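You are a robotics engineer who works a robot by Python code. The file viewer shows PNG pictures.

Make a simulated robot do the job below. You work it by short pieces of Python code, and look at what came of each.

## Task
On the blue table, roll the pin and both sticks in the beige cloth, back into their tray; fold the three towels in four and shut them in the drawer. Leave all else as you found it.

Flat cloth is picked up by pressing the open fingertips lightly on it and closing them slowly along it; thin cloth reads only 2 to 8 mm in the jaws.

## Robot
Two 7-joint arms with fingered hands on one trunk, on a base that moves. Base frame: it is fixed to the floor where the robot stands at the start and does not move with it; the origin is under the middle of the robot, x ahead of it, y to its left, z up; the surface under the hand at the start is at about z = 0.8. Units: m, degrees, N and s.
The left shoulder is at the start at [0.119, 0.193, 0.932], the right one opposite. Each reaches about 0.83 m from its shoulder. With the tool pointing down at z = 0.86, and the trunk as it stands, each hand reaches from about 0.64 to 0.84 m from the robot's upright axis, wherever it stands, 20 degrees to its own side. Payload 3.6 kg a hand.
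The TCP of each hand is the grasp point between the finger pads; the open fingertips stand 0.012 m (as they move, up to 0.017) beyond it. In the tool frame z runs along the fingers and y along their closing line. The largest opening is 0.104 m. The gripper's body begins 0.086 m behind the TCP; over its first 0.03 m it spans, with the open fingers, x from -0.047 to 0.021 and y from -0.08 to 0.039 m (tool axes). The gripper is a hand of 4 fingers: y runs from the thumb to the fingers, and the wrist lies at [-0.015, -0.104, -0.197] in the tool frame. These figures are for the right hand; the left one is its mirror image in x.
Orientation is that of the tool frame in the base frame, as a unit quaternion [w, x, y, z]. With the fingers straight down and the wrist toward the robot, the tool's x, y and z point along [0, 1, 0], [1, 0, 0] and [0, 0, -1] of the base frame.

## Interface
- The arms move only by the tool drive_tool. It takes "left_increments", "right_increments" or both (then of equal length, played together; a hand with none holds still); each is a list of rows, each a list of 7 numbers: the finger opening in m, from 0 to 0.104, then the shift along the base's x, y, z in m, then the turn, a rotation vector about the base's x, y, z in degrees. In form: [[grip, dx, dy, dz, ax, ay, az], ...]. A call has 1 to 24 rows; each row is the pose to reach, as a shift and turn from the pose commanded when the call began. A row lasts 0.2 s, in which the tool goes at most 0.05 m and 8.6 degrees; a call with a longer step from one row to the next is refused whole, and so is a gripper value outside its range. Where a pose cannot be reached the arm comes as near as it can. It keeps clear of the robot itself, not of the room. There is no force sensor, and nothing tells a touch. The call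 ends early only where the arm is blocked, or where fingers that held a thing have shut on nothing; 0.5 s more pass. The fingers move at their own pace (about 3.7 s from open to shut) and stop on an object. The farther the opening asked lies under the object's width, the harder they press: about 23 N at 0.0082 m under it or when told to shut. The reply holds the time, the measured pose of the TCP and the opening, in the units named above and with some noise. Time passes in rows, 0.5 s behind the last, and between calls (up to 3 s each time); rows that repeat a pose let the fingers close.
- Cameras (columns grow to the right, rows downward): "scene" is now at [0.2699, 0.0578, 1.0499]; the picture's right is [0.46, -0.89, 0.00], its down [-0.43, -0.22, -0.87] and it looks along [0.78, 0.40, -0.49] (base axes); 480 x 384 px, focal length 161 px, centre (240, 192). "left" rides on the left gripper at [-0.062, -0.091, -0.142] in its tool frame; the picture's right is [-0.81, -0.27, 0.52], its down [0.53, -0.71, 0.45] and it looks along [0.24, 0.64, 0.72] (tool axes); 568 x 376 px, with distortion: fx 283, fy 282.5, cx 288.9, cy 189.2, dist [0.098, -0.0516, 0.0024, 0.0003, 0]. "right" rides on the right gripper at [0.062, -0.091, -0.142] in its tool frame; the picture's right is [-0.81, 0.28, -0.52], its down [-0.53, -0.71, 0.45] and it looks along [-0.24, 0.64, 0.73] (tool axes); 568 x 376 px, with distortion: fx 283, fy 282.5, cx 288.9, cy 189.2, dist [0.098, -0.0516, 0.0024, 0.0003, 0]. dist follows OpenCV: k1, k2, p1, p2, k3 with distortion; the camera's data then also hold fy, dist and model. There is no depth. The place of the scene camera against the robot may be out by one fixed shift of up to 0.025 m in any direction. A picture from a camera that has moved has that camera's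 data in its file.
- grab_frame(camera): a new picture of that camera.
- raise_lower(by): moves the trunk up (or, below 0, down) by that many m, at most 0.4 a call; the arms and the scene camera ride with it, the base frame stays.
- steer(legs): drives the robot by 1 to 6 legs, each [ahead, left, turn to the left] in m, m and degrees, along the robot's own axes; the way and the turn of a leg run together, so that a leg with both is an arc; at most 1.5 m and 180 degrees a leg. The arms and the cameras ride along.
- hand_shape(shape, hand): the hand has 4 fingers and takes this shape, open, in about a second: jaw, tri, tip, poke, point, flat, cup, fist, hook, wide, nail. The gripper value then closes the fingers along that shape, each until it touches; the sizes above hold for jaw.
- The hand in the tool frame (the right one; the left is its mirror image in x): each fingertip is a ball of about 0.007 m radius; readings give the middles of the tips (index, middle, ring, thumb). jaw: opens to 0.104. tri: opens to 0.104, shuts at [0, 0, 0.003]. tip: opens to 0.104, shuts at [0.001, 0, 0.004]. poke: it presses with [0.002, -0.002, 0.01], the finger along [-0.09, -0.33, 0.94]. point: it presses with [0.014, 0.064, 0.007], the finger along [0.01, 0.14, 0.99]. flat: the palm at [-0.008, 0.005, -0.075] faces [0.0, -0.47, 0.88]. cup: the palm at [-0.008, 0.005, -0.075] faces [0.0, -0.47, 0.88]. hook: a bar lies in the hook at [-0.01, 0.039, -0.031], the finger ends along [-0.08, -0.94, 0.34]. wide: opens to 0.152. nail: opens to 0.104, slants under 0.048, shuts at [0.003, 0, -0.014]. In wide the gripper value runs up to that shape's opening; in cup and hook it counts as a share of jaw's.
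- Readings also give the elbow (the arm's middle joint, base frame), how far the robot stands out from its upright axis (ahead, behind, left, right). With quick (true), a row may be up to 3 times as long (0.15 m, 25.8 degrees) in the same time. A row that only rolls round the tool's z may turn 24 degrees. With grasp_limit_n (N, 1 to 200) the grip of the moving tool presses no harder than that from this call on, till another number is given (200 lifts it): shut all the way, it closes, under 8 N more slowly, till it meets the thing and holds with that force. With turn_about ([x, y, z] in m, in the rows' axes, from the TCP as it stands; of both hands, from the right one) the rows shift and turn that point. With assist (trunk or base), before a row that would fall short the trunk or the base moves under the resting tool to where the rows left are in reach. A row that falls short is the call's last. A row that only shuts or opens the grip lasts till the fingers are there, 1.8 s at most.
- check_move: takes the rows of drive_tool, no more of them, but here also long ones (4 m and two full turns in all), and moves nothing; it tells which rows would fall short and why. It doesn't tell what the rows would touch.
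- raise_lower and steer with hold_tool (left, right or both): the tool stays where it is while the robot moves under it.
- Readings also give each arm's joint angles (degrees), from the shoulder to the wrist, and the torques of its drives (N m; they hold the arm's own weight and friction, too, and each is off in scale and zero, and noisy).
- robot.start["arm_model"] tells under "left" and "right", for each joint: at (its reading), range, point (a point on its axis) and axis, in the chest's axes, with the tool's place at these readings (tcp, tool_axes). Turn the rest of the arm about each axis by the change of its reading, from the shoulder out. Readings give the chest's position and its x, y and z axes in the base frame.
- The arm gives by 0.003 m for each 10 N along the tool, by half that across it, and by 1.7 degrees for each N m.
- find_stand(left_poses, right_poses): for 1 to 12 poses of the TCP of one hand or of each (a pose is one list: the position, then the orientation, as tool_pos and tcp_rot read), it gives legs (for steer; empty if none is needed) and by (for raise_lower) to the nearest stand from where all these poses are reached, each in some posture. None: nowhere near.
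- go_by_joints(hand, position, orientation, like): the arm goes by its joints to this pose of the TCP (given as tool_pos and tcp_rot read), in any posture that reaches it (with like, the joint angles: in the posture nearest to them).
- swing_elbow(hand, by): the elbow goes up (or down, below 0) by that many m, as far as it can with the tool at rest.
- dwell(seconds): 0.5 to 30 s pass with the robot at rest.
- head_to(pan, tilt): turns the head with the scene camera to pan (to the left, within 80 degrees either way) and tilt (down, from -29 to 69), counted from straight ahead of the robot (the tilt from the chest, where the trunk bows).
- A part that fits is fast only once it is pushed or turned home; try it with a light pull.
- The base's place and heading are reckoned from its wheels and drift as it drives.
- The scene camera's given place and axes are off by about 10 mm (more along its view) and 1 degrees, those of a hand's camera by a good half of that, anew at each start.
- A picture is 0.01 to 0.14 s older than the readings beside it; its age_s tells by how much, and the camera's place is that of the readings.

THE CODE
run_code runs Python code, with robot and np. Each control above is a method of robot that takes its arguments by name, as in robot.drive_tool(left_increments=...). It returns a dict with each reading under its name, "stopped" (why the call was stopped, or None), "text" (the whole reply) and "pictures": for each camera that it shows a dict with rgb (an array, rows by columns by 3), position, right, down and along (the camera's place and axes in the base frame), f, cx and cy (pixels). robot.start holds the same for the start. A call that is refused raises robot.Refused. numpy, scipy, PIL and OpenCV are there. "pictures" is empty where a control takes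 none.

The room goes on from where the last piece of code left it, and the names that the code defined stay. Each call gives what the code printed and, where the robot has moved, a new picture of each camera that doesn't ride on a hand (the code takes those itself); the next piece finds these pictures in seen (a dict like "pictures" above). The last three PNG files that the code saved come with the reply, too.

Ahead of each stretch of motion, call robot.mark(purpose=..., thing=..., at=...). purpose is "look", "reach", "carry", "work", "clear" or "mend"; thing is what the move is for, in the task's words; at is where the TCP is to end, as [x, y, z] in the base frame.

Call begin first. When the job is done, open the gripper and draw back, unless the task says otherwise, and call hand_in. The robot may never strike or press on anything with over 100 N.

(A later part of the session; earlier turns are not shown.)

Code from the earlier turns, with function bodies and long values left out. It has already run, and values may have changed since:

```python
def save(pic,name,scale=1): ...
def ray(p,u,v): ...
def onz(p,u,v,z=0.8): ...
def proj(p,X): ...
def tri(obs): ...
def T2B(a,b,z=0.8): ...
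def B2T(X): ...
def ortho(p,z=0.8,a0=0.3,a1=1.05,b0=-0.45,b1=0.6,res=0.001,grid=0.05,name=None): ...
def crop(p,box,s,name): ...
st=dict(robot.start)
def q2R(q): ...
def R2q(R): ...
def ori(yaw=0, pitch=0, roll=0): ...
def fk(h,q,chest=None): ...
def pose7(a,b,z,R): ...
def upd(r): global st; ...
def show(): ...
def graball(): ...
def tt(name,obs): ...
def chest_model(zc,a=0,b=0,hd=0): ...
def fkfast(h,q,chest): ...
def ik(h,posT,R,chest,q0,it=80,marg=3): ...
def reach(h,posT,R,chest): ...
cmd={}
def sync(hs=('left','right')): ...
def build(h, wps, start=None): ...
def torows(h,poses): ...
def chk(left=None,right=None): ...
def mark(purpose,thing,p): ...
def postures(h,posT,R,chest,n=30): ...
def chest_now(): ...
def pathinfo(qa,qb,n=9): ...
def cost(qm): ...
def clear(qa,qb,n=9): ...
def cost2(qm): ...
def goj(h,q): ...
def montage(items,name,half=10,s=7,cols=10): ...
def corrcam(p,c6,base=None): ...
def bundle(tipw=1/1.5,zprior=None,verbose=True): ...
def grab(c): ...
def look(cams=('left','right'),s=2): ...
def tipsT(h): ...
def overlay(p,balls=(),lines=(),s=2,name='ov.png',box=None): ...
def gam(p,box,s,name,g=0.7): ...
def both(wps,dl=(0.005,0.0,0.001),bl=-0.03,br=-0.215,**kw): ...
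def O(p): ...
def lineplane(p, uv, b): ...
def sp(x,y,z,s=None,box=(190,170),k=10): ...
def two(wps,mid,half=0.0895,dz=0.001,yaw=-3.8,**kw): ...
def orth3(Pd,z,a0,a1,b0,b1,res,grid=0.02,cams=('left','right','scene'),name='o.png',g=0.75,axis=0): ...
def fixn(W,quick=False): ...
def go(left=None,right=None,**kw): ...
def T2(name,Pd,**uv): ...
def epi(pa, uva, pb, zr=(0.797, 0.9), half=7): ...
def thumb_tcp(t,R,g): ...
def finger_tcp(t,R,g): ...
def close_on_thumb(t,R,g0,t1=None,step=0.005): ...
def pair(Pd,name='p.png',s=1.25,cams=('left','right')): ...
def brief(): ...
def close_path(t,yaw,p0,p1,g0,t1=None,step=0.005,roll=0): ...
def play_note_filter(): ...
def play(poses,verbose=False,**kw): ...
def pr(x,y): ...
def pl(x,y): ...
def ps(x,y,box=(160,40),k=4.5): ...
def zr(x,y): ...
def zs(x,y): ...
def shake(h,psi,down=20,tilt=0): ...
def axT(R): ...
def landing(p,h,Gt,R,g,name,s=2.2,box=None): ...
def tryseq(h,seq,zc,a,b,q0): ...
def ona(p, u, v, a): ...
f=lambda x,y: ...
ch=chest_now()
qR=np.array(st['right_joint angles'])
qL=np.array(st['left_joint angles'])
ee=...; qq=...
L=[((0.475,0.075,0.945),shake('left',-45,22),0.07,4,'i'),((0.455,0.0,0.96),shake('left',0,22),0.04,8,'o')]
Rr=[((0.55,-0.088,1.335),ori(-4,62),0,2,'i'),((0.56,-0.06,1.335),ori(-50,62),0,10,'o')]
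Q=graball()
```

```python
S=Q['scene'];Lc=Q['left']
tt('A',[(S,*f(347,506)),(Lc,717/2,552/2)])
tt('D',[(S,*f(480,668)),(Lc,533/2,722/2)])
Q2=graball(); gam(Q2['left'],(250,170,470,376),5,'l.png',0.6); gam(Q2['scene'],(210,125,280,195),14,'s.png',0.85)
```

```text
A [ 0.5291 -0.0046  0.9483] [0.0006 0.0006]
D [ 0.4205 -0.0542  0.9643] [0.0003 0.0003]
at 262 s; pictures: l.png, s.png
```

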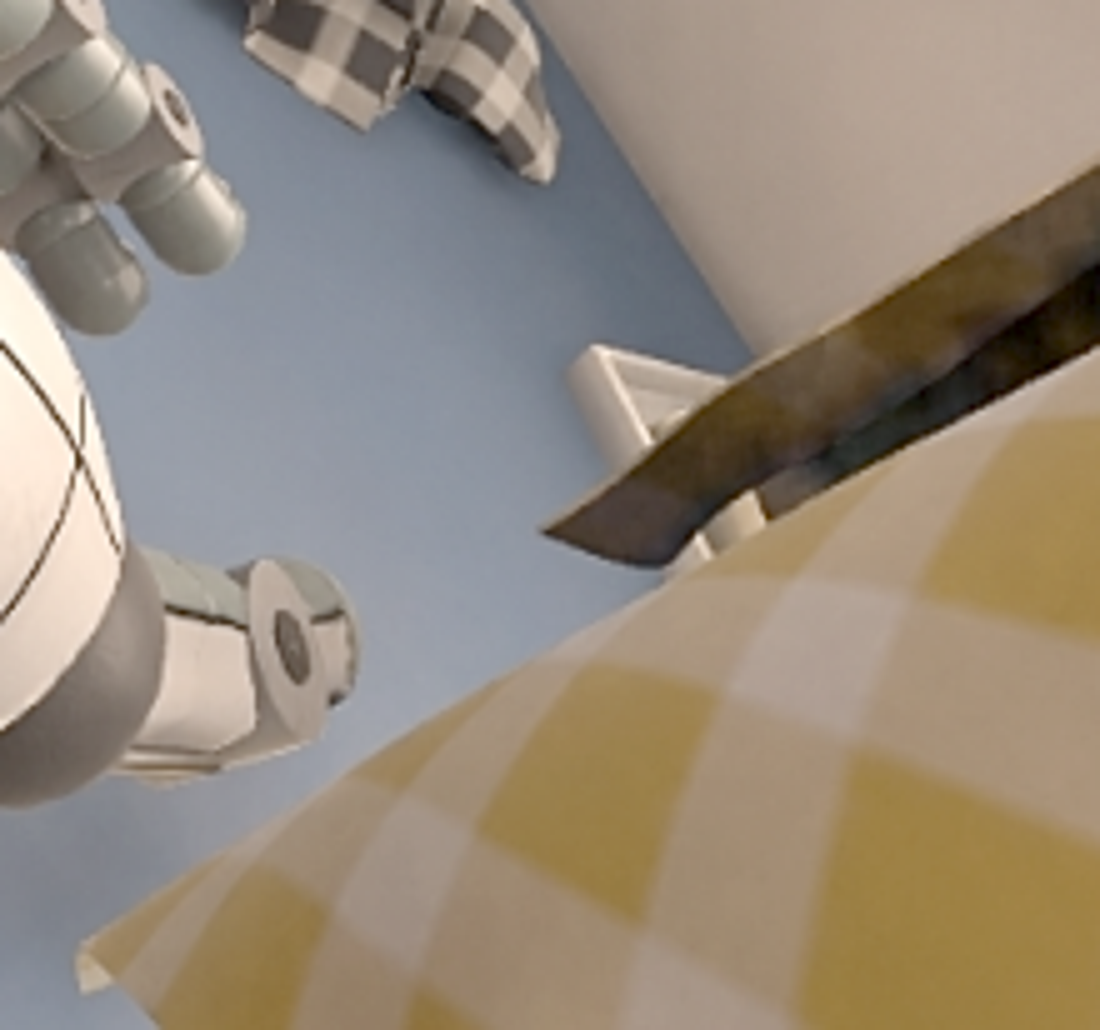

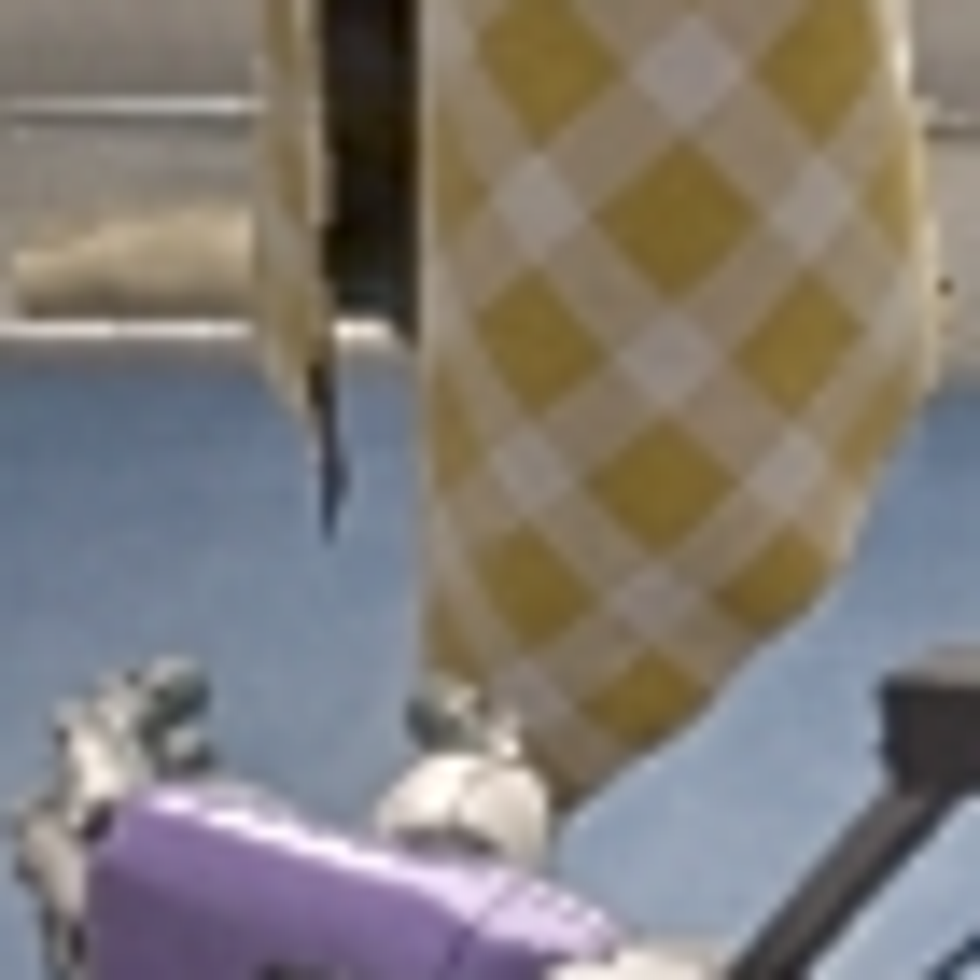

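```python
RA=shake('left',-14,22)
go(left=[((0.502,0.011,0.958),RA,0.033,5,'io')])
Q3=graball(); gam(Q3['left'],(220,140,440,376),4.5,'l.png',0.6); gam(Q3['scene'],(210,125,280,195),14,'s.png',0.85); brief()
```

```text
left [0.5022 0.0111 0.9572] gap 0.033 err [ 0.2  0.1 -0.8] elb [0.13 0.18 0.93]
right [ 0.5605 -0.0597  1.3336] gap 0.0 err [ 0.5  0.3 -1.4] elb [ 0.3  -0.15  1.22]
at 264 s; pictures: scene, l.png, s.png
```

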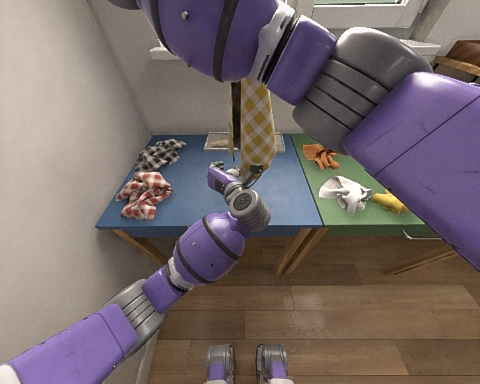

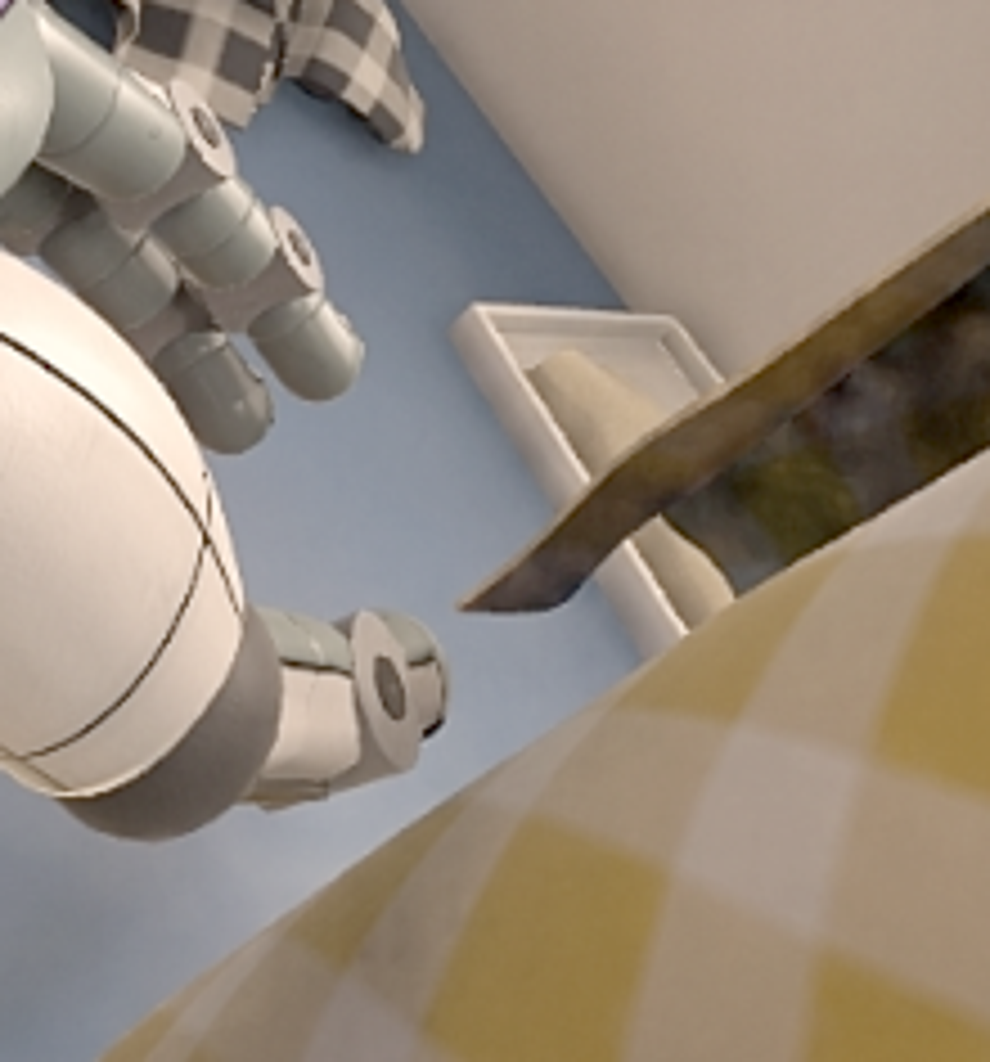

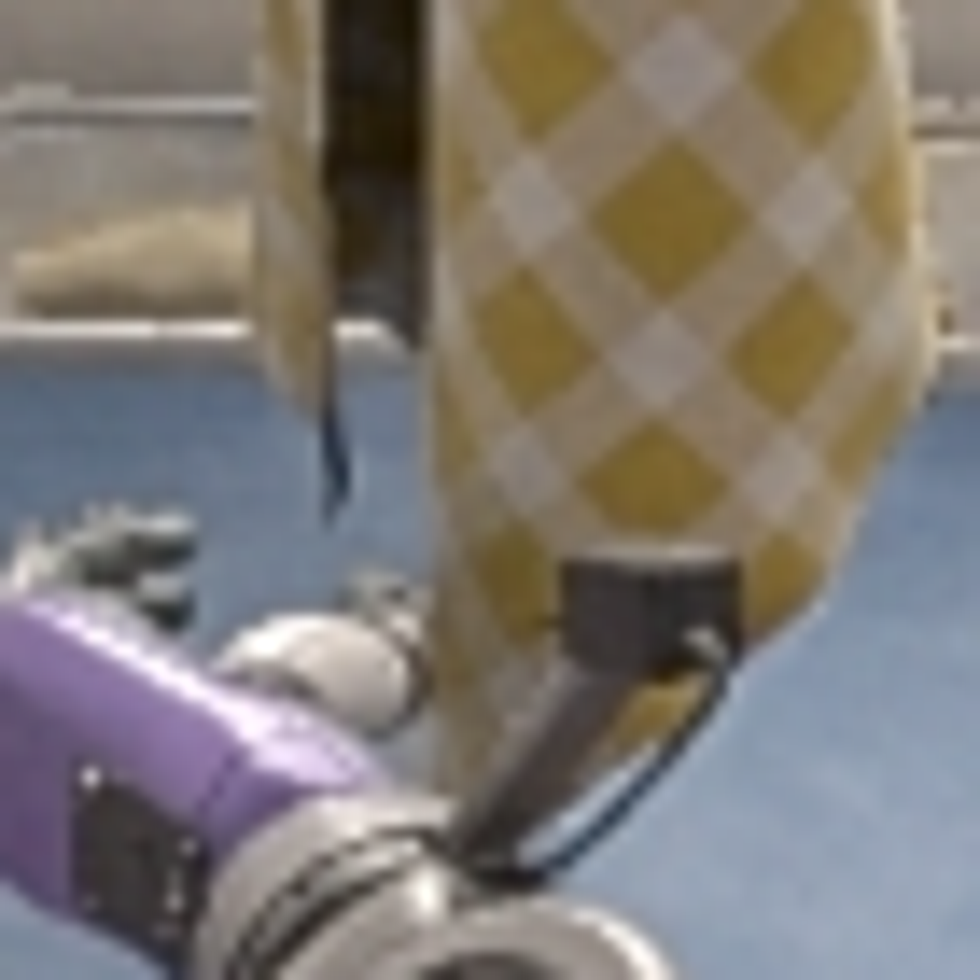

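```python
a2=(250+541/5,170+531/5); a3=(220+457/4.5,140+607/4.5); s3=(210+328/14,125+532/14)
tt('A LL',[(Q2['left'],*a2),(Q3['left'],*a3)])
tt('A LS',[(Q3['scene'],*s3),(Q3['left'],*a3)])
tt('A all',[(Q2['left'],*a2),(Q3['scene'],*s3),(Q3['left'],*a3)])
tt('kink LL',[(Q2['left'],250+660/5,170+567/5),(Q3['left'],220+553/4.5,140+610/4.5)])
tt('edge LL',[(Q2['left'],250+715/5,170+395/5),(Q3['left'],220+625/4.5,140+457/4.5)])
for z in (0.92,0.93,0.94,0.95): print(np.round(B2T(onz(Q3['left'],*a3,z)),4))
```

```text
A LL [ 0.539  -0.0005  0.9411] [0.0005 0.0005]
A LS [ 0.5203 -0.0055  0.9567] [0.0002 0.0002]
A all [ 0.5295 -0.0042  0.9485] [0.0013 0.0011 0.0012]
kink LL [ 0.5627 -0.006   0.9416] [0.001 0.001]
edge LL [0.5425 0.0016 0.9785] [0.0011 0.0011]
[0.5663 0.0061 0.92  ]
[0.5537 0.0029 0.93  ]
[ 0.5411 -0.0003  0.94  ]
[ 0.5284 -0.0034  0.95  ]
at 264 s; pictures: none, as the robot has not moved
```

```python
go(left=[((0.535,0.005,0.962),None,0.033,2,'i'),((0.562,0.0,0.962),None,0.03,3,'o')])
Q4=graball(); gam(Q4['left'],(220,140,440,376),4.5,'l.png',0.6); gam(Q4['scene'],(210,125,280,195),14,'s.png',0.85); brief()
```

```text
left [ 0.5623 -0.0004  0.9613] gap 0.0301 err [ 0.3 -0.4 -0.7] elb [0.16 0.15 0.95]
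right [ 0.5602 -0.0598  1.3342] gap 0.0 err [ 0.2  0.2 -0.8] elb [ 0.3  -0.15  1.22]
at 266 s; pictures: scene, l.png, s.png
```

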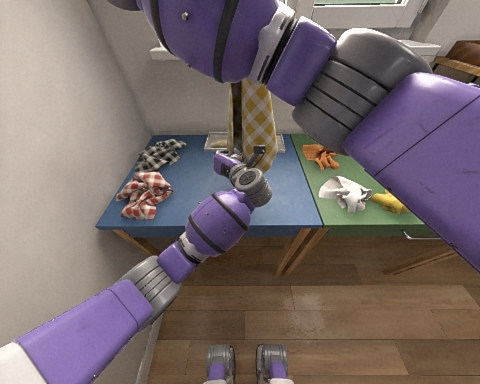

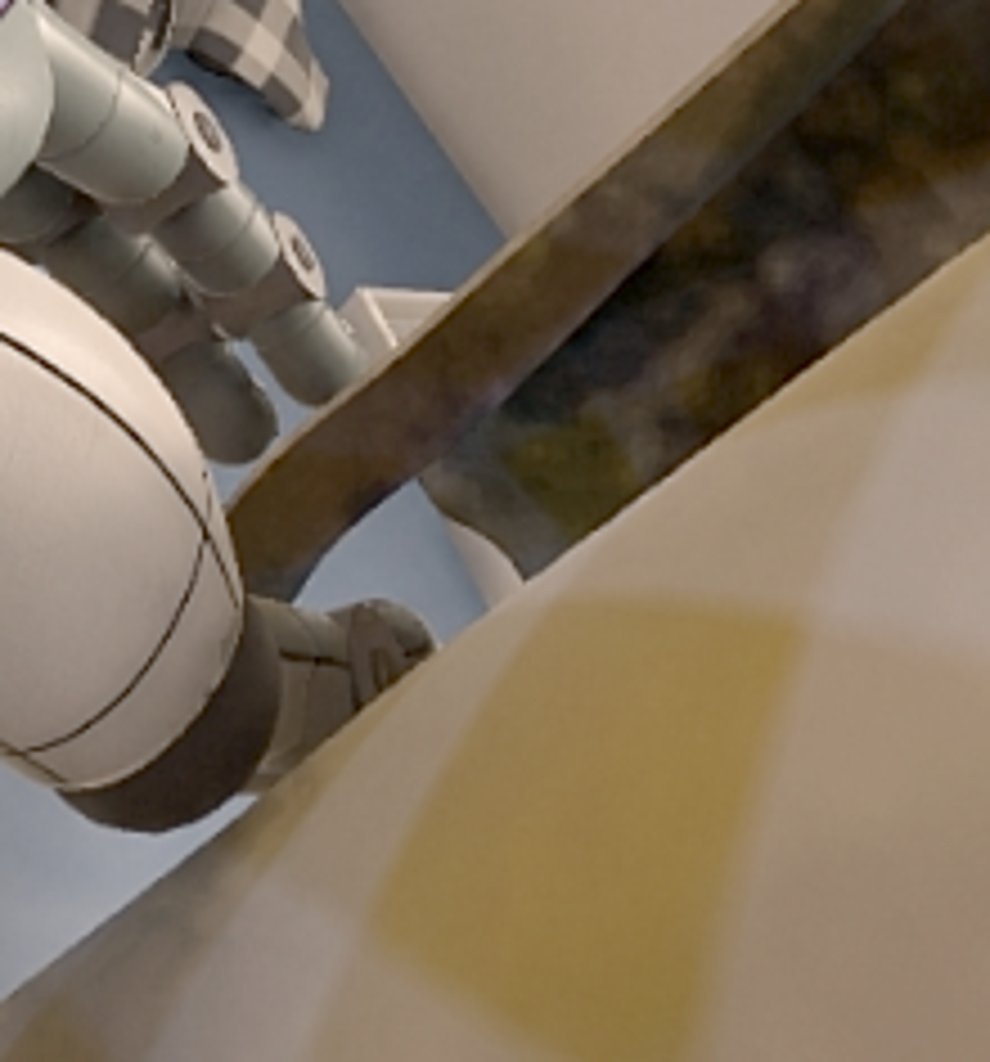

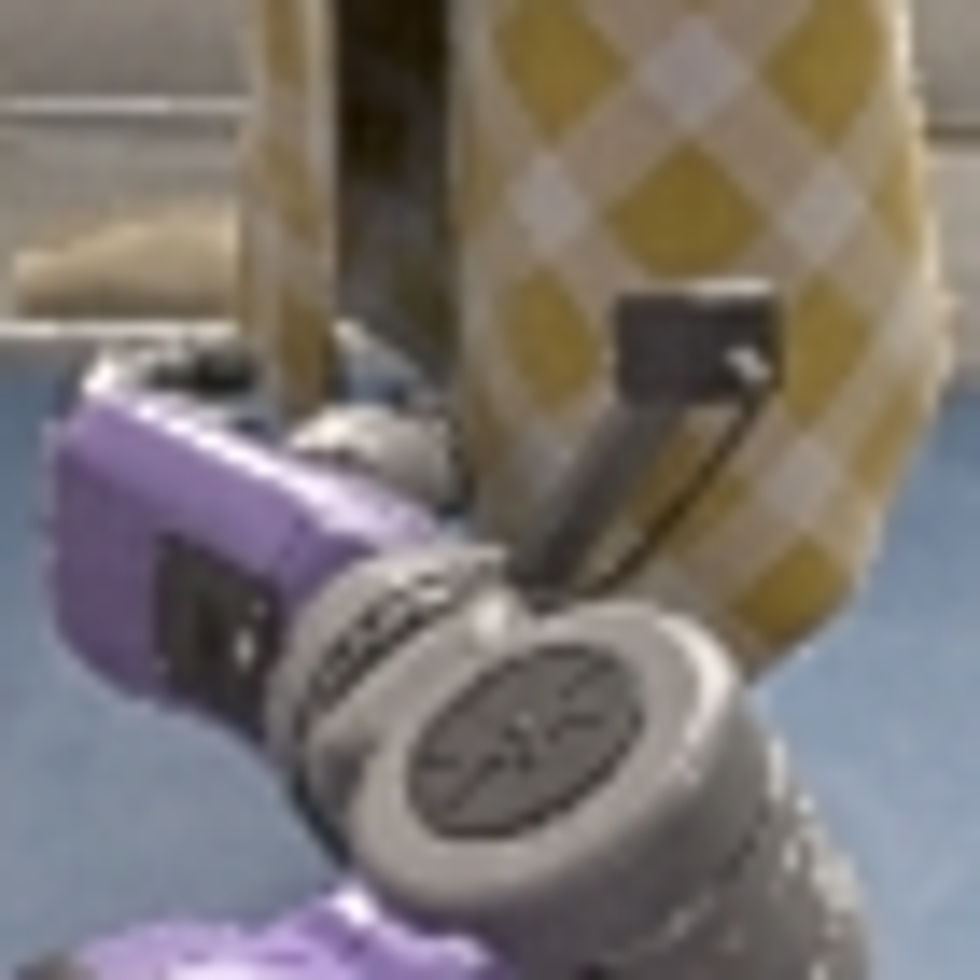

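```python
def on_tool(p,h,u,v,y=0.0):
    X0=B2T(onz(p,u,v,p['position'][2]-0.05)); X1=B2T(onz(p,u,v,p['position'][2]-0.3))
    A=axT(cmd[h][1]); P=B2T(np.array(st[h+'_tool_pos']))
    x0=A@(X0-P); x1=A@(X1-P); t=(y-x0[1])/(x1[1]-x0[1]); xt=x0+t*(x1-x0)
    return xt, P+A.T@xt
g=lambda x,y:(220+x/4.5,140+y/4.5)
for y in (-0.004,0.002,0.008):
    print('y',y)
    for n,pt in dict(e1=(225,505),e2=(300,425),e3=(450,295),b1=(295,600),b2=(330,540),b3=(420,478)).items():
        xt,X=on_tool(Q4['left'],'left',*g(*pt),y); print('  ',n,np.round(xt,3),np.round(X,3))
```

```text
y -0.004
   e1 [ 0.002 -0.004 -0.021] [0.541 0.001 0.967]
   e2 [-0.013 -0.004 -0.028] [0.541 0.001 0.984]
   e3 [-0.037 -0.004 -0.034] [ 0.545 -0.     1.009]
   b1 [ 0.012 -0.004  0.009] [ 0.565 -0.005  0.947]
   b2 [-0.    -0.004 -0.   ] [ 0.561 -0.004  0.962]
   b3 [-0.016 -0.004 -0.003] [ 0.565 -0.005  0.977]
y 0.002
   e1 [ 0.007  0.002 -0.012] [0.55  0.005 0.959]
   e2 [-0.009  0.002 -0.018] [0.55  0.005 0.977]
   e3 [-0.035  0.002 -0.025] [0.553 0.004 1.003]
   b1 [0.018 0.002 0.021] [ 0.575 -0.002  0.937]
   b2 [0.004 0.002 0.011] [ 0.571 -0.     0.953]
   b3 [-0.012  0.002  0.008] [ 0.575 -0.001  0.97 ]
y 0.008
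   e1 [ 0.012  0.008 -0.002] [0.558 0.009 0.951]
   e2 [-0.005  0.008 -0.009] [0.558 0.009 0.97 ]
   e3 [-0.033  0.008 -0.017] [0.561 0.008 0.998]
   b1 [0.023 0.008 0.033] [0.585 0.002 0.927]
   b2 [0.009 0.008 0.022] [0.581 0.003 0.944]
   b3 [-0.009  0.008  0.019] [0.585 0.002 0.962]
at 266 s; pictures: none, as the robot has not moved
```

```python
go(left=[((0.567,0.0,0.962),None,0.02,2),(None,None,0.0,1),(None,None,0.0,2)],grasp_limit_n=14)
Q4=graball(); gam(Q4['left'],(220,140,440,376),4.5,'l.png',0.6); gam(Q4['scene'],(210,125,280,195),14,'s.png',0.85); brief()
```

```text
left [ 0.5671 -0.0002  0.9613] gap 0.0 err [ 0.1 -0.2 -0.7] elb [0.17 0.15 0.95]
right [ 0.5602 -0.0598  1.3343] gap 0.0 err [ 0.2  0.2 -0.7] elb [ 0.3  -0.15  1.22]
at 269 s; pictures: scene, l.png, s.png
```

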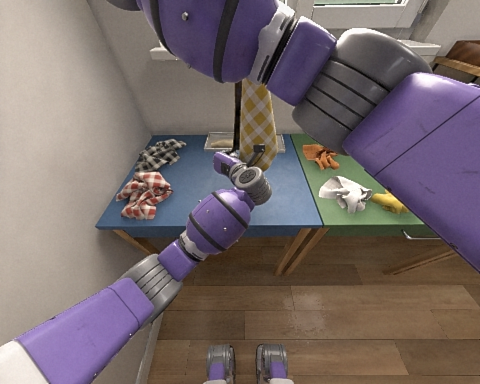

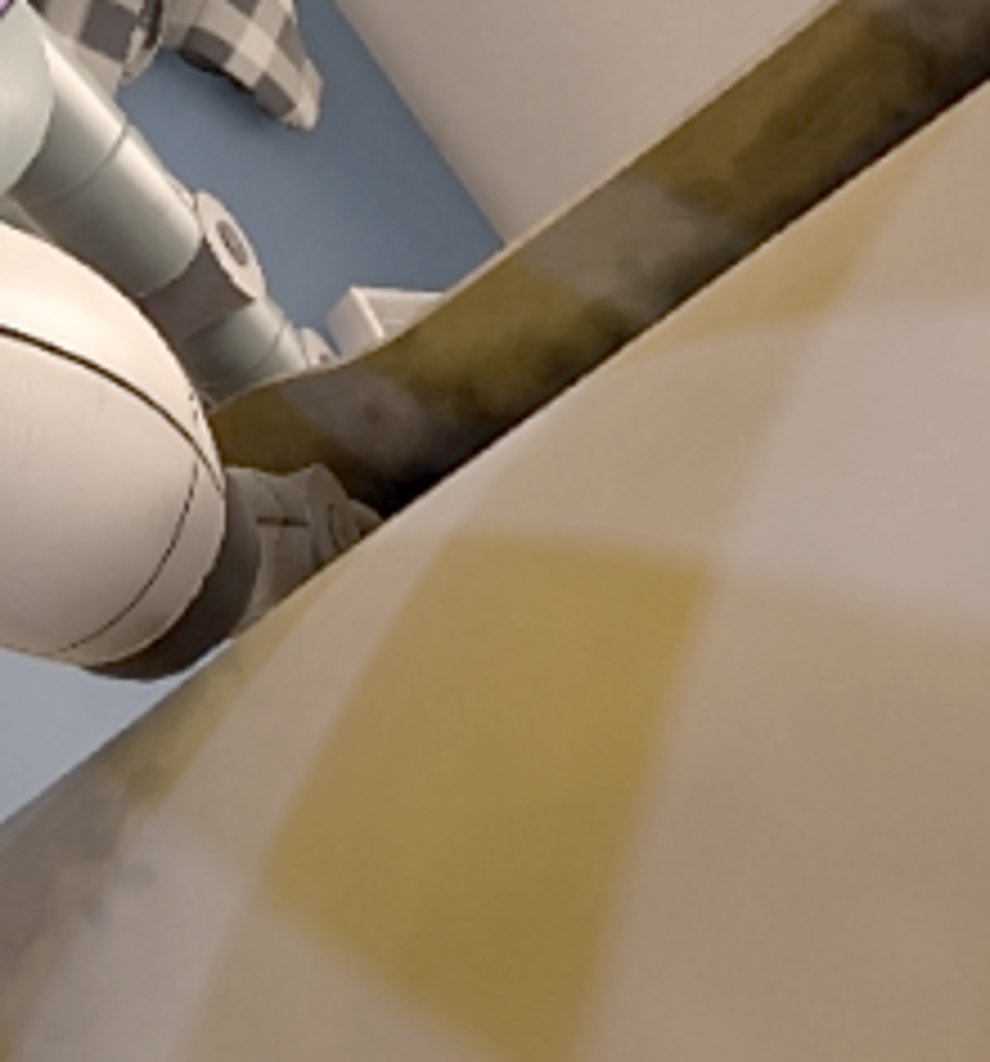

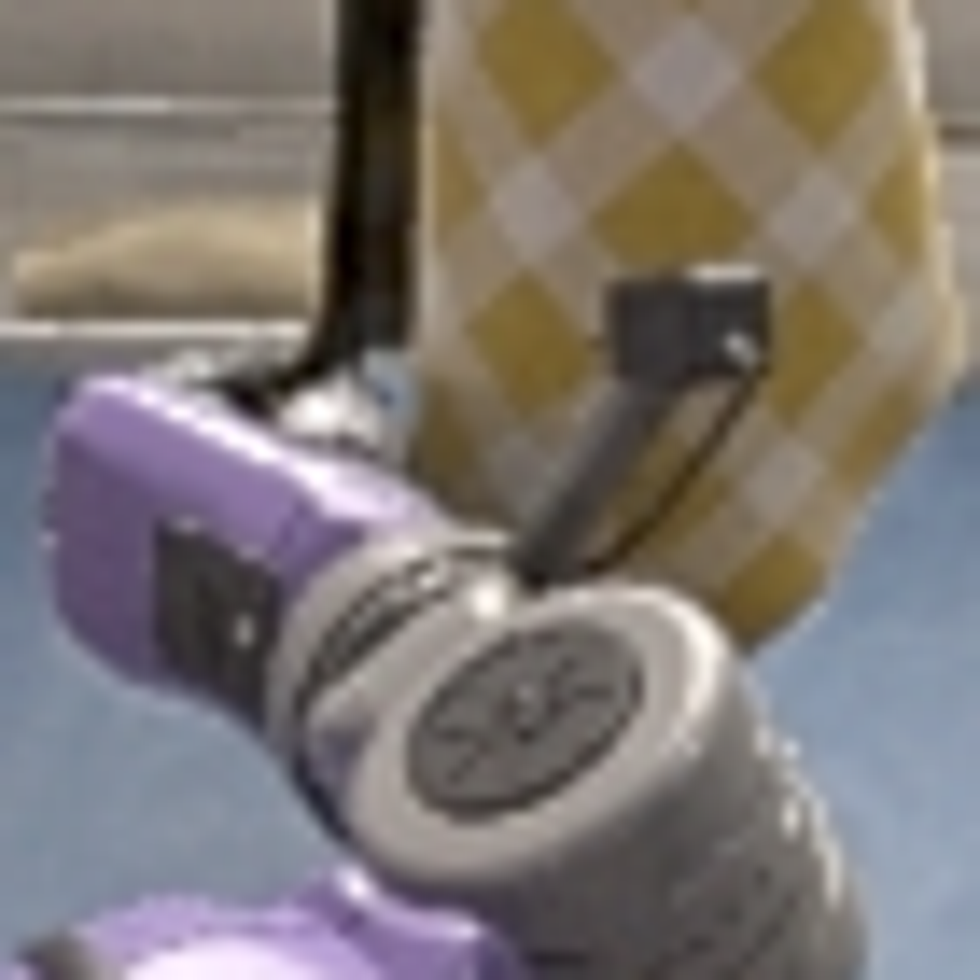

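```python
mark('work','yellow towel',(0.51,0.15,1.12))
L=[((0.535,0.095,1.03),ori(15,45,-45),0,5,'i'),((0.51,0.15,1.12),ori(0,45),0,6,'o')]
Rr=[((0.545,-0.145,1.28),ori(-22,56),0,5,'i'),((0.51,-0.23,1.12),ori(0,45),0,6,'o')]
print(axT(cmd['left'][1]),axT(ori(15,45,-45)),axT(ori(0,45)))
go(left=L,right=Rr)
Q=graball(); pair(Q); gam(Q['scene'],(80,20,400,276),3.5,'s.png',0.85); brief()
```

```text
[[-0.3635  0.0906 -0.9272]
 [ 0.2419  0.9703 -0.    ]
 [ 0.8996 -0.2243 -0.3746]] [[-0.183   0.683  -0.7071]
 [ 0.5536  0.666   0.5   ]
 [ 0.8124 -0.3    -0.5   ]] [[-0.      1.      0.    ]
 [ 0.7071  0.      0.7071]
 [ 0.7071  0.     -0.7071]]
left [0.5095 0.1498 1.1195] gap 0.0 err [-0.5 -0.2 -0.5] elb [0.15 0.41 1.11]
right [ 0.51   -0.2298  1.1201] gap 0.0 err [-0.   0.2  0.1] elb [ 0.15 -0.47  1.07]
at 273 s; pictures: scene, p.png, s.png
```

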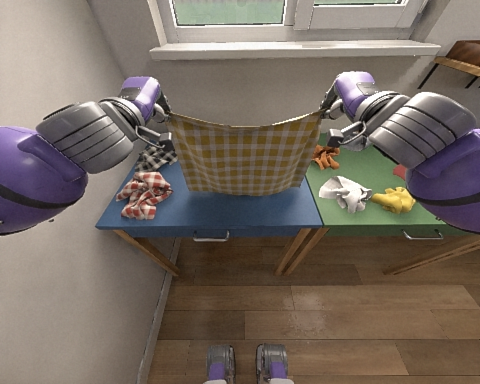

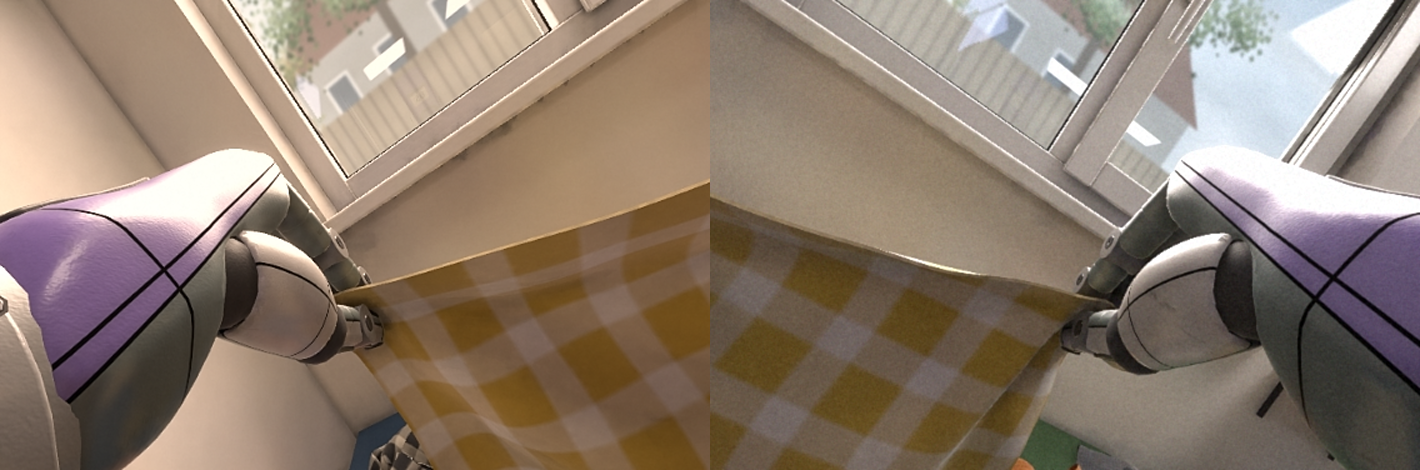

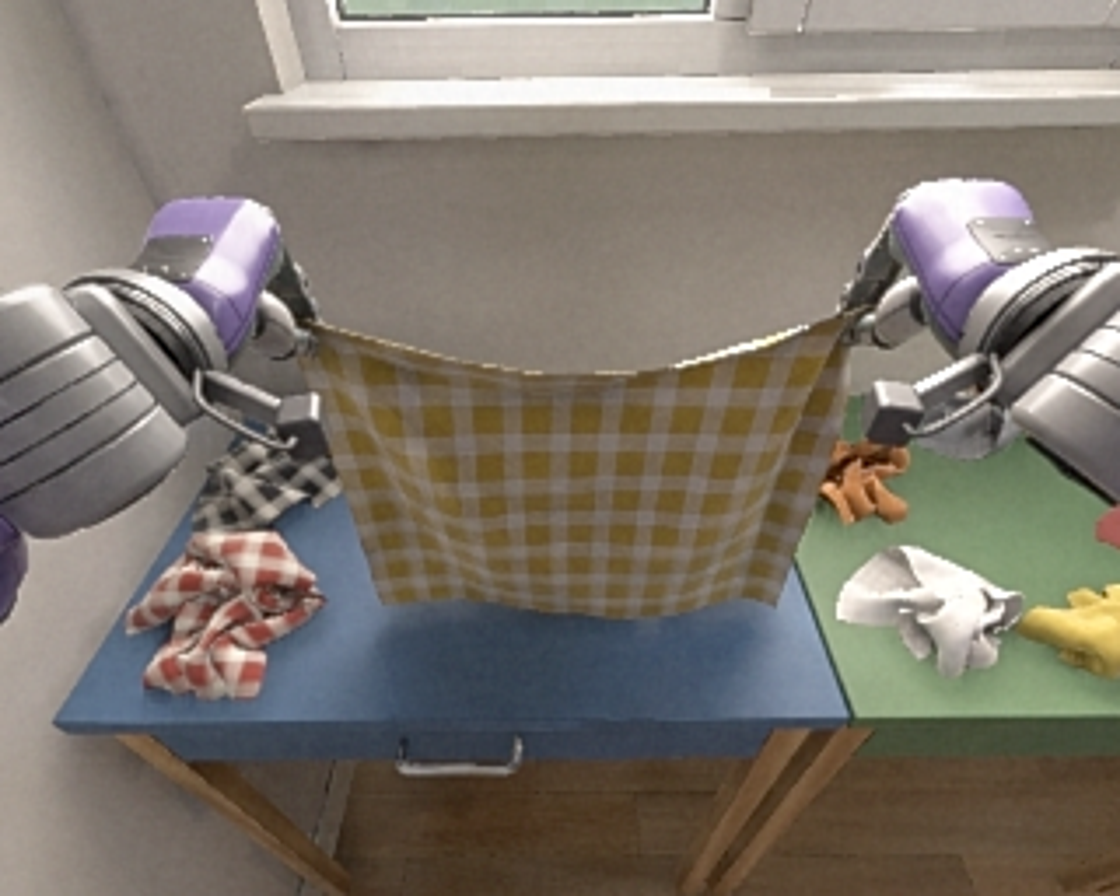

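```python
S=Q['scene']; f=lambda x,y:(80+x/3.5,20+y/3.5)
for n,(x,y) in dict(Lp=(308,322),Rp=(852,312),top=(570,373),D=(385,605),C=(777,606),mid=(620,618)).items():
    print(n,np.round(ona(S,*f(x,y),0.50),3),np.round(ona(S,*f(x,y),0.52),3))
upd(robot.swing_elbow(hand='left',by=-0.10)); brief()
```

```text
Lp [0.5   0.14  1.131] [0.52  0.149 1.123]
Rp [ 0.5   -0.226  1.13 ] [ 0.52  -0.236  1.121]
top [ 0.5   -0.036  1.091] [ 0.52  -0.037  1.081]
D [0.5   0.163 0.835] [0.52  0.173 0.812]
C [ 0.5   -0.261  0.821] [ 0.52  -0.273  0.796]
mid [ 0.5   -0.091  0.805] [ 0.52  -0.094  0.78 ]
left [0.5098 0.1502 1.1199] gap 0.0 err [-0.2  0.2 -0.1] elb [0.15 0.35 1.02]
right [ 0.5099 -0.2298  1.12  ] gap 0.0 err [-0.1  0.2  0. ] elb [ 0.15 -0.47  1.07]
at 276 s; pictures: scene
```

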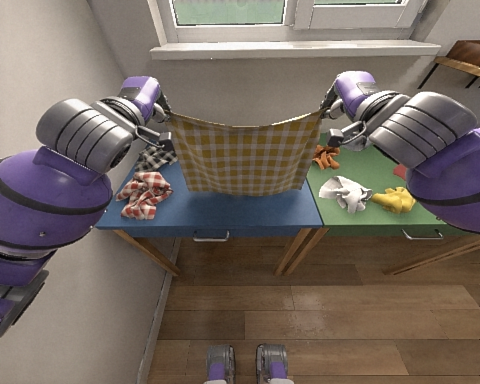

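```python
def lr(wps,bl,br,dl=(0,0,0.0015)):
    L=[((a+dl[0],bl,z+dl[2]),R,g,n,e) for a,z,R,g,n,e in wps]
    R_=[((a,br,z),R,g,n,e) for a,z,R,g,n,e in wps]
    return dict(left=L,right=R_)
BL,BR=0.165,-0.229
mark('work','yellow towel',(0.66,-0.229,0.945))
go(**lr([(0.478,1.115,ori(0,42),0,4,'io'),(0.505,1.075,ori(0,38),0,3,'i'),(0.58,1.005,ori(0,30),0,4,''),(0.66,0.945,ori(0,25),0,5,'o')],BL,BR))
Q=graball(); pair(Q); gam(Q['scene'],(120,70,360,262),4.5,'s.png',0.85); brief()
```

```text
left [0.6598 0.1648 0.9465] gap 0.0 err [-0.2 -0.2  0. ] elb [0.21 0.28 1.03]
right [ 0.6604 -0.229   0.9447] gap 0.0 err [ 0.4 -0.  -0.3] elb [ 0.23 -0.37  1.05]
at 280 s; pictures: scene, p.png, s.png
```

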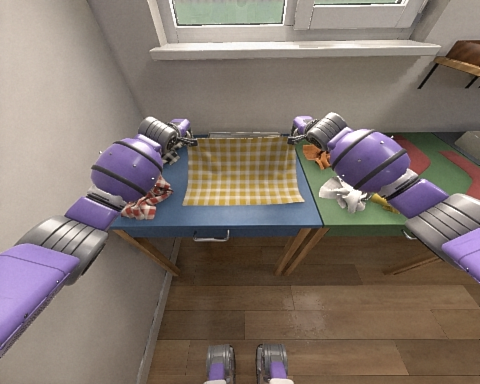

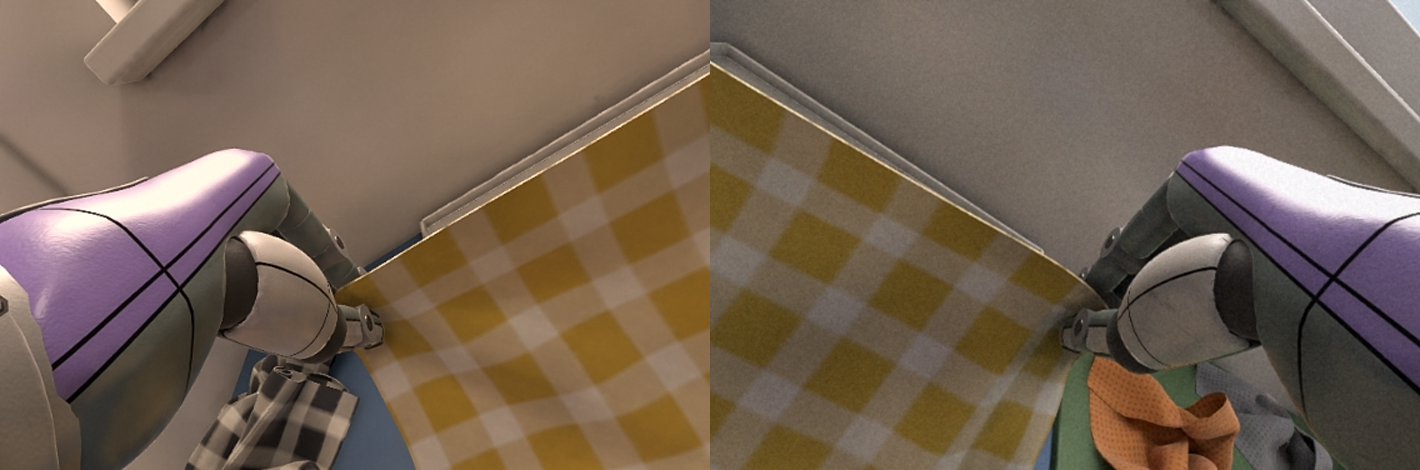

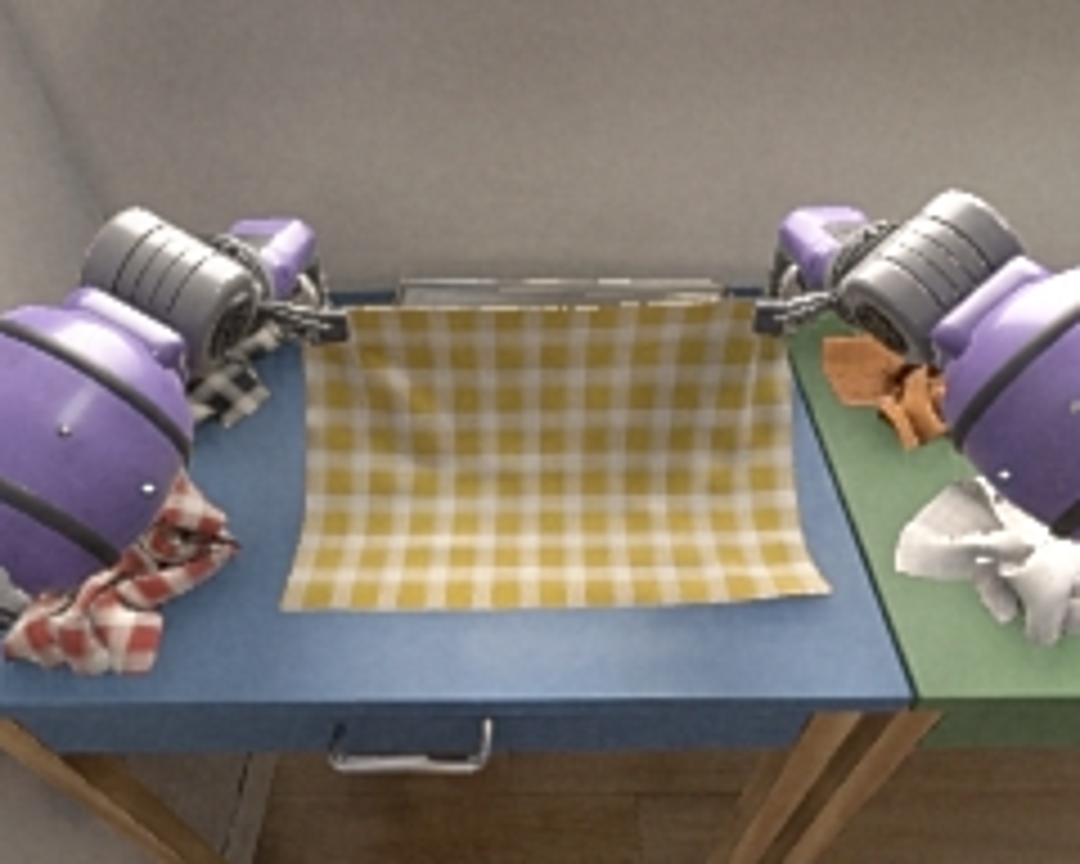

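```python
S=Q['scene']; f=lambda x,y:(120+x/4.5,70+y/4.5)
for n,(x,y) in dict(D=(280,610),C=(832,593),m1=(480,609),m2=(680,604),l1=(297,560),r1=(808,550)).items():
    print(n,np.round(B2T(onz(S,*f(x,y),0.802)),3))
for h,pts in (('left',[(338,290),(400,255),(500,195),(360,355),(385,400)]),('right',[(1105,298),(1060,263),(980,213),(1072,360),(1060,400)])):
    for x,y in pts:
        u,v=(pl(x,y) if h=='left' else pr(x,y))[-2:]
        xt,X=on_tool(Q[h],h,u,v,0.0); print(h,np.round(xt,3),np.round(X,3))
ortho(S,0.802,0.35,0.75,-0.35,0.30,0.0007,0.05,'o.png')
```

```text
D [0.466 0.195 0.802]
C [ 0.473 -0.27   0.802]
m1 [0.463 0.027 0.802]
m2 [ 0.464 -0.141  0.802]
l1 [0.52  0.192 0.802]
r1 [ 0.52  -0.262  0.802]
left [-0.005  0.    -0.028] [0.648 0.16  0.972]
left [-0.035  0.    -0.026] [0.649 0.13  0.97 ]
left [-0.08   0.    -0.026] [0.649 0.085 0.97 ]
left [0.026 0.    0.037] [0.676 0.191 0.913]
left [0.06  0.    0.128] [0.714 0.225 0.83 ]
right [ 0.004 -0.    -0.024] [ 0.65  -0.225  0.966]
right [ 0.03   0.    -0.028] [ 0.649 -0.199  0.97 ]
right [ 0.066  0.    -0.028] [ 0.648 -0.163  0.97 ]
right [-0.023  0.     0.045] [ 0.679 -0.252  0.904]
right [-0.055  0.     0.113] [ 0.708 -0.284  0.843]
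at 280 s; pictures: o.png
```

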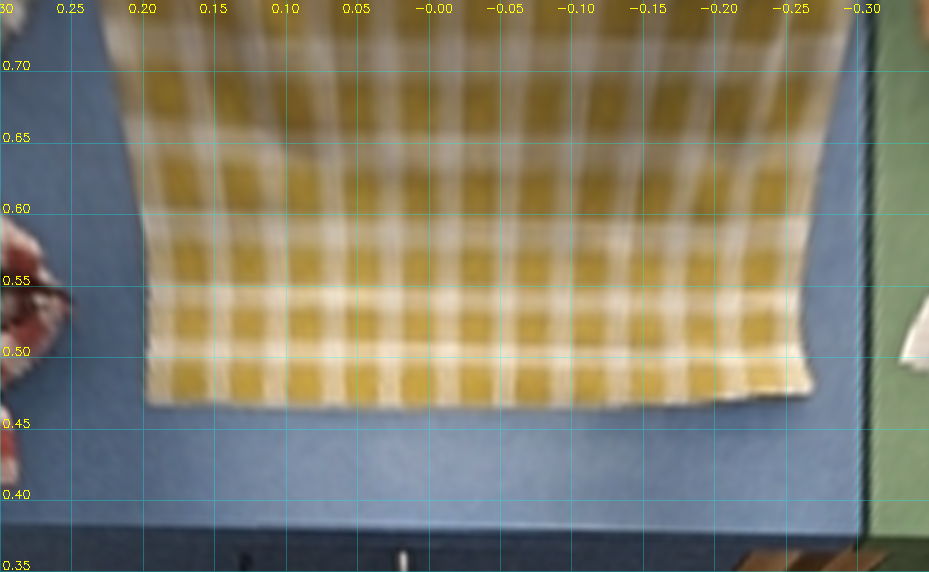

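```python
mark('work','yellow towel',(0.505,-0.229,0.83))
go(**lr([(0.638,0.922,ori(0,30),0,3,'i'),(0.57,0.882,ori(0,38),0,4,''),(0.525,0.848,ori(0,42),0,3,''),(0.505,0.830,ori(0,42),0,3,'o')],BL,BR))
Q=graball(); pair(Q); gam(Q['scene'],(150,120,330,240),6,'s.png',0.85); brief()
```

```text
left [0.5049 0.1651 0.8315] gap 0.0 err [-0.1  0.1  0. ] elb [0.02 0.26 0.92]
right [ 0.505  -0.2293  0.8298] gap 0.0 err [ 0.  -0.3 -0.2] elb [ 0.05 -0.39  0.95]
at 284 s; pictures: scene, p.png, s.png
```

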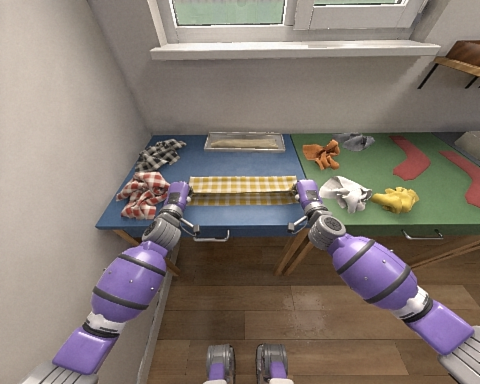

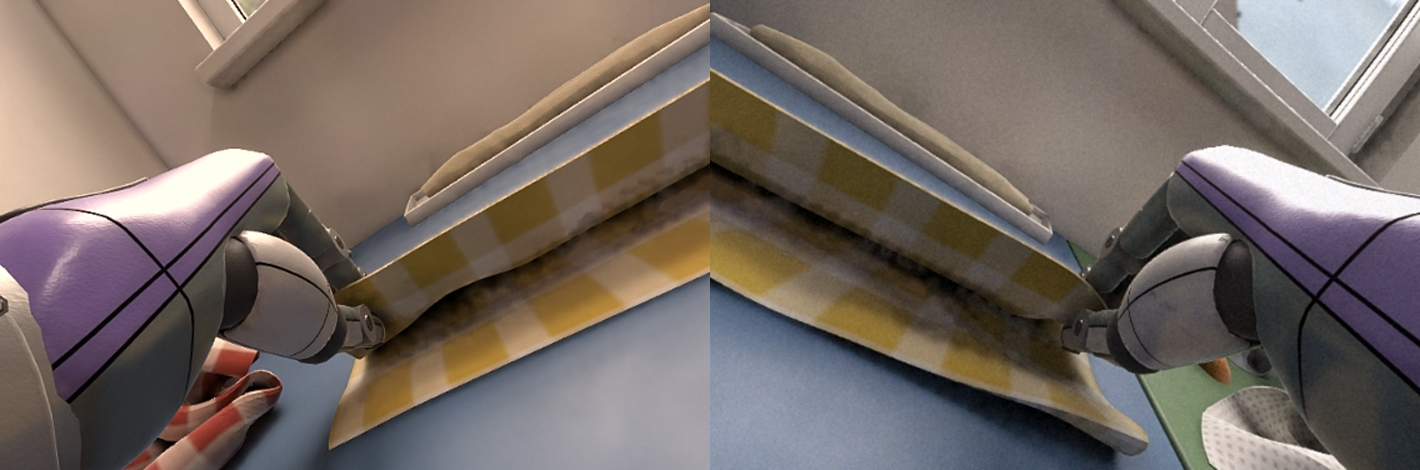

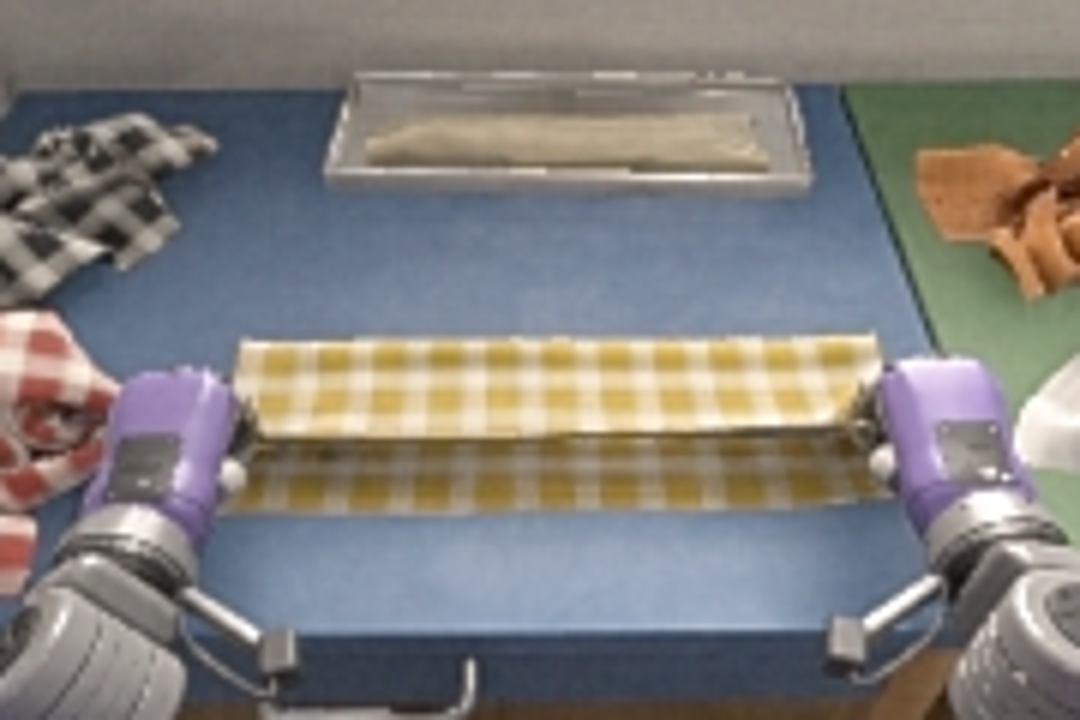

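```python
S=Q['scene']; f=lambda x,y:(150+x/6,120+y/6)
for n,(x,y) in dict(FL=(240,341),FM=(560,339),FR=(875,335)).items(): print(n,np.round(B2T(onz(S,*f(x,y),0.812)),3))
print('bot',np.round(B2T(onz(S,*f(560,512),0.802)),3))
print('D',np.round(B2T(onz(Q['left'],*pl(331,447)[-2:],0.802)),3),np.round(B2T(onz(Q['left'],*pl(700,277)[-2:],0.802)),3))
print('C',np.round(B2T(onz(Q['right'],*pr(1143,452)[-2:],0.805)),3),np.round(B2T(onz(Q['right'],*pr(720,283)[-2:],0.802)),3))
for z in (0.835,0.845,0.855):
    print(z,np.round(B2T(onz(S,*f(400,438),z)),3),np.round(B2T(onz(Q['left'],*pl(650,118)[-2:],z)),3),np.round(B2T(onz(S,*f(720,430),z)),3),np.round(B2T(onz(Q['right'],*pr(770,106)[-2:],z)),3))
```

```text
FL [0.611 0.19  0.812]
FM [ 0.606 -0.04   0.812]
FR [ 0.604 -0.264  0.812]
bot [ 0.462 -0.036  0.802]
D [0.469 0.197 0.802] [0.465 0.054 0.802]
C [ 0.472 -0.269  0.805] [ 0.461 -0.116  0.802]
0.835 [0.497 0.063 0.835] [0.531 0.013 0.835] [ 0.499 -0.137  0.835] [ 0.53  -0.07   0.835]
0.845 [0.489 0.061 0.845] [0.492 0.032 0.845] [ 0.49  -0.135  0.845] [ 0.488 -0.092  0.845]
0.855 [0.48  0.059 0.855] [0.453 0.05  0.855] [ 0.482 -0.132  0.855] [ 0.445 -0.114  0.855]
at 284 s; pictures: none, as the robot has not moved
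```

```python
mark('clear','yellow towel',(0.44,-0.229,0.87))
go(**lr([(0.499,0.829,ori(0,45),0,2,'io'),(0.499,0.831,ori(0,45),0.018,3,''),(0.485,0.837,ori(0,45),0.024,2,'i'),(0.455,0.853,ori(0,42),0.03,3,'o')],BL,BR))
Q=graball(); pair(Q); gam(Q['scene'],(150,140,330,260),6,'s.png',0.85); brief()
```

```text
left [0.456  0.166  0.8548] gap 0.0291 err [1.  1.  0.3] elb [-0.03  0.28  0.93]
right [ 0.4548 -0.2291  0.8527] gap 0.0294 err [-0.2 -0.1 -0.3] elb [ 0.01 -0.41  0.96]
at 287 s; pictures: scene, p.png, s.png
```

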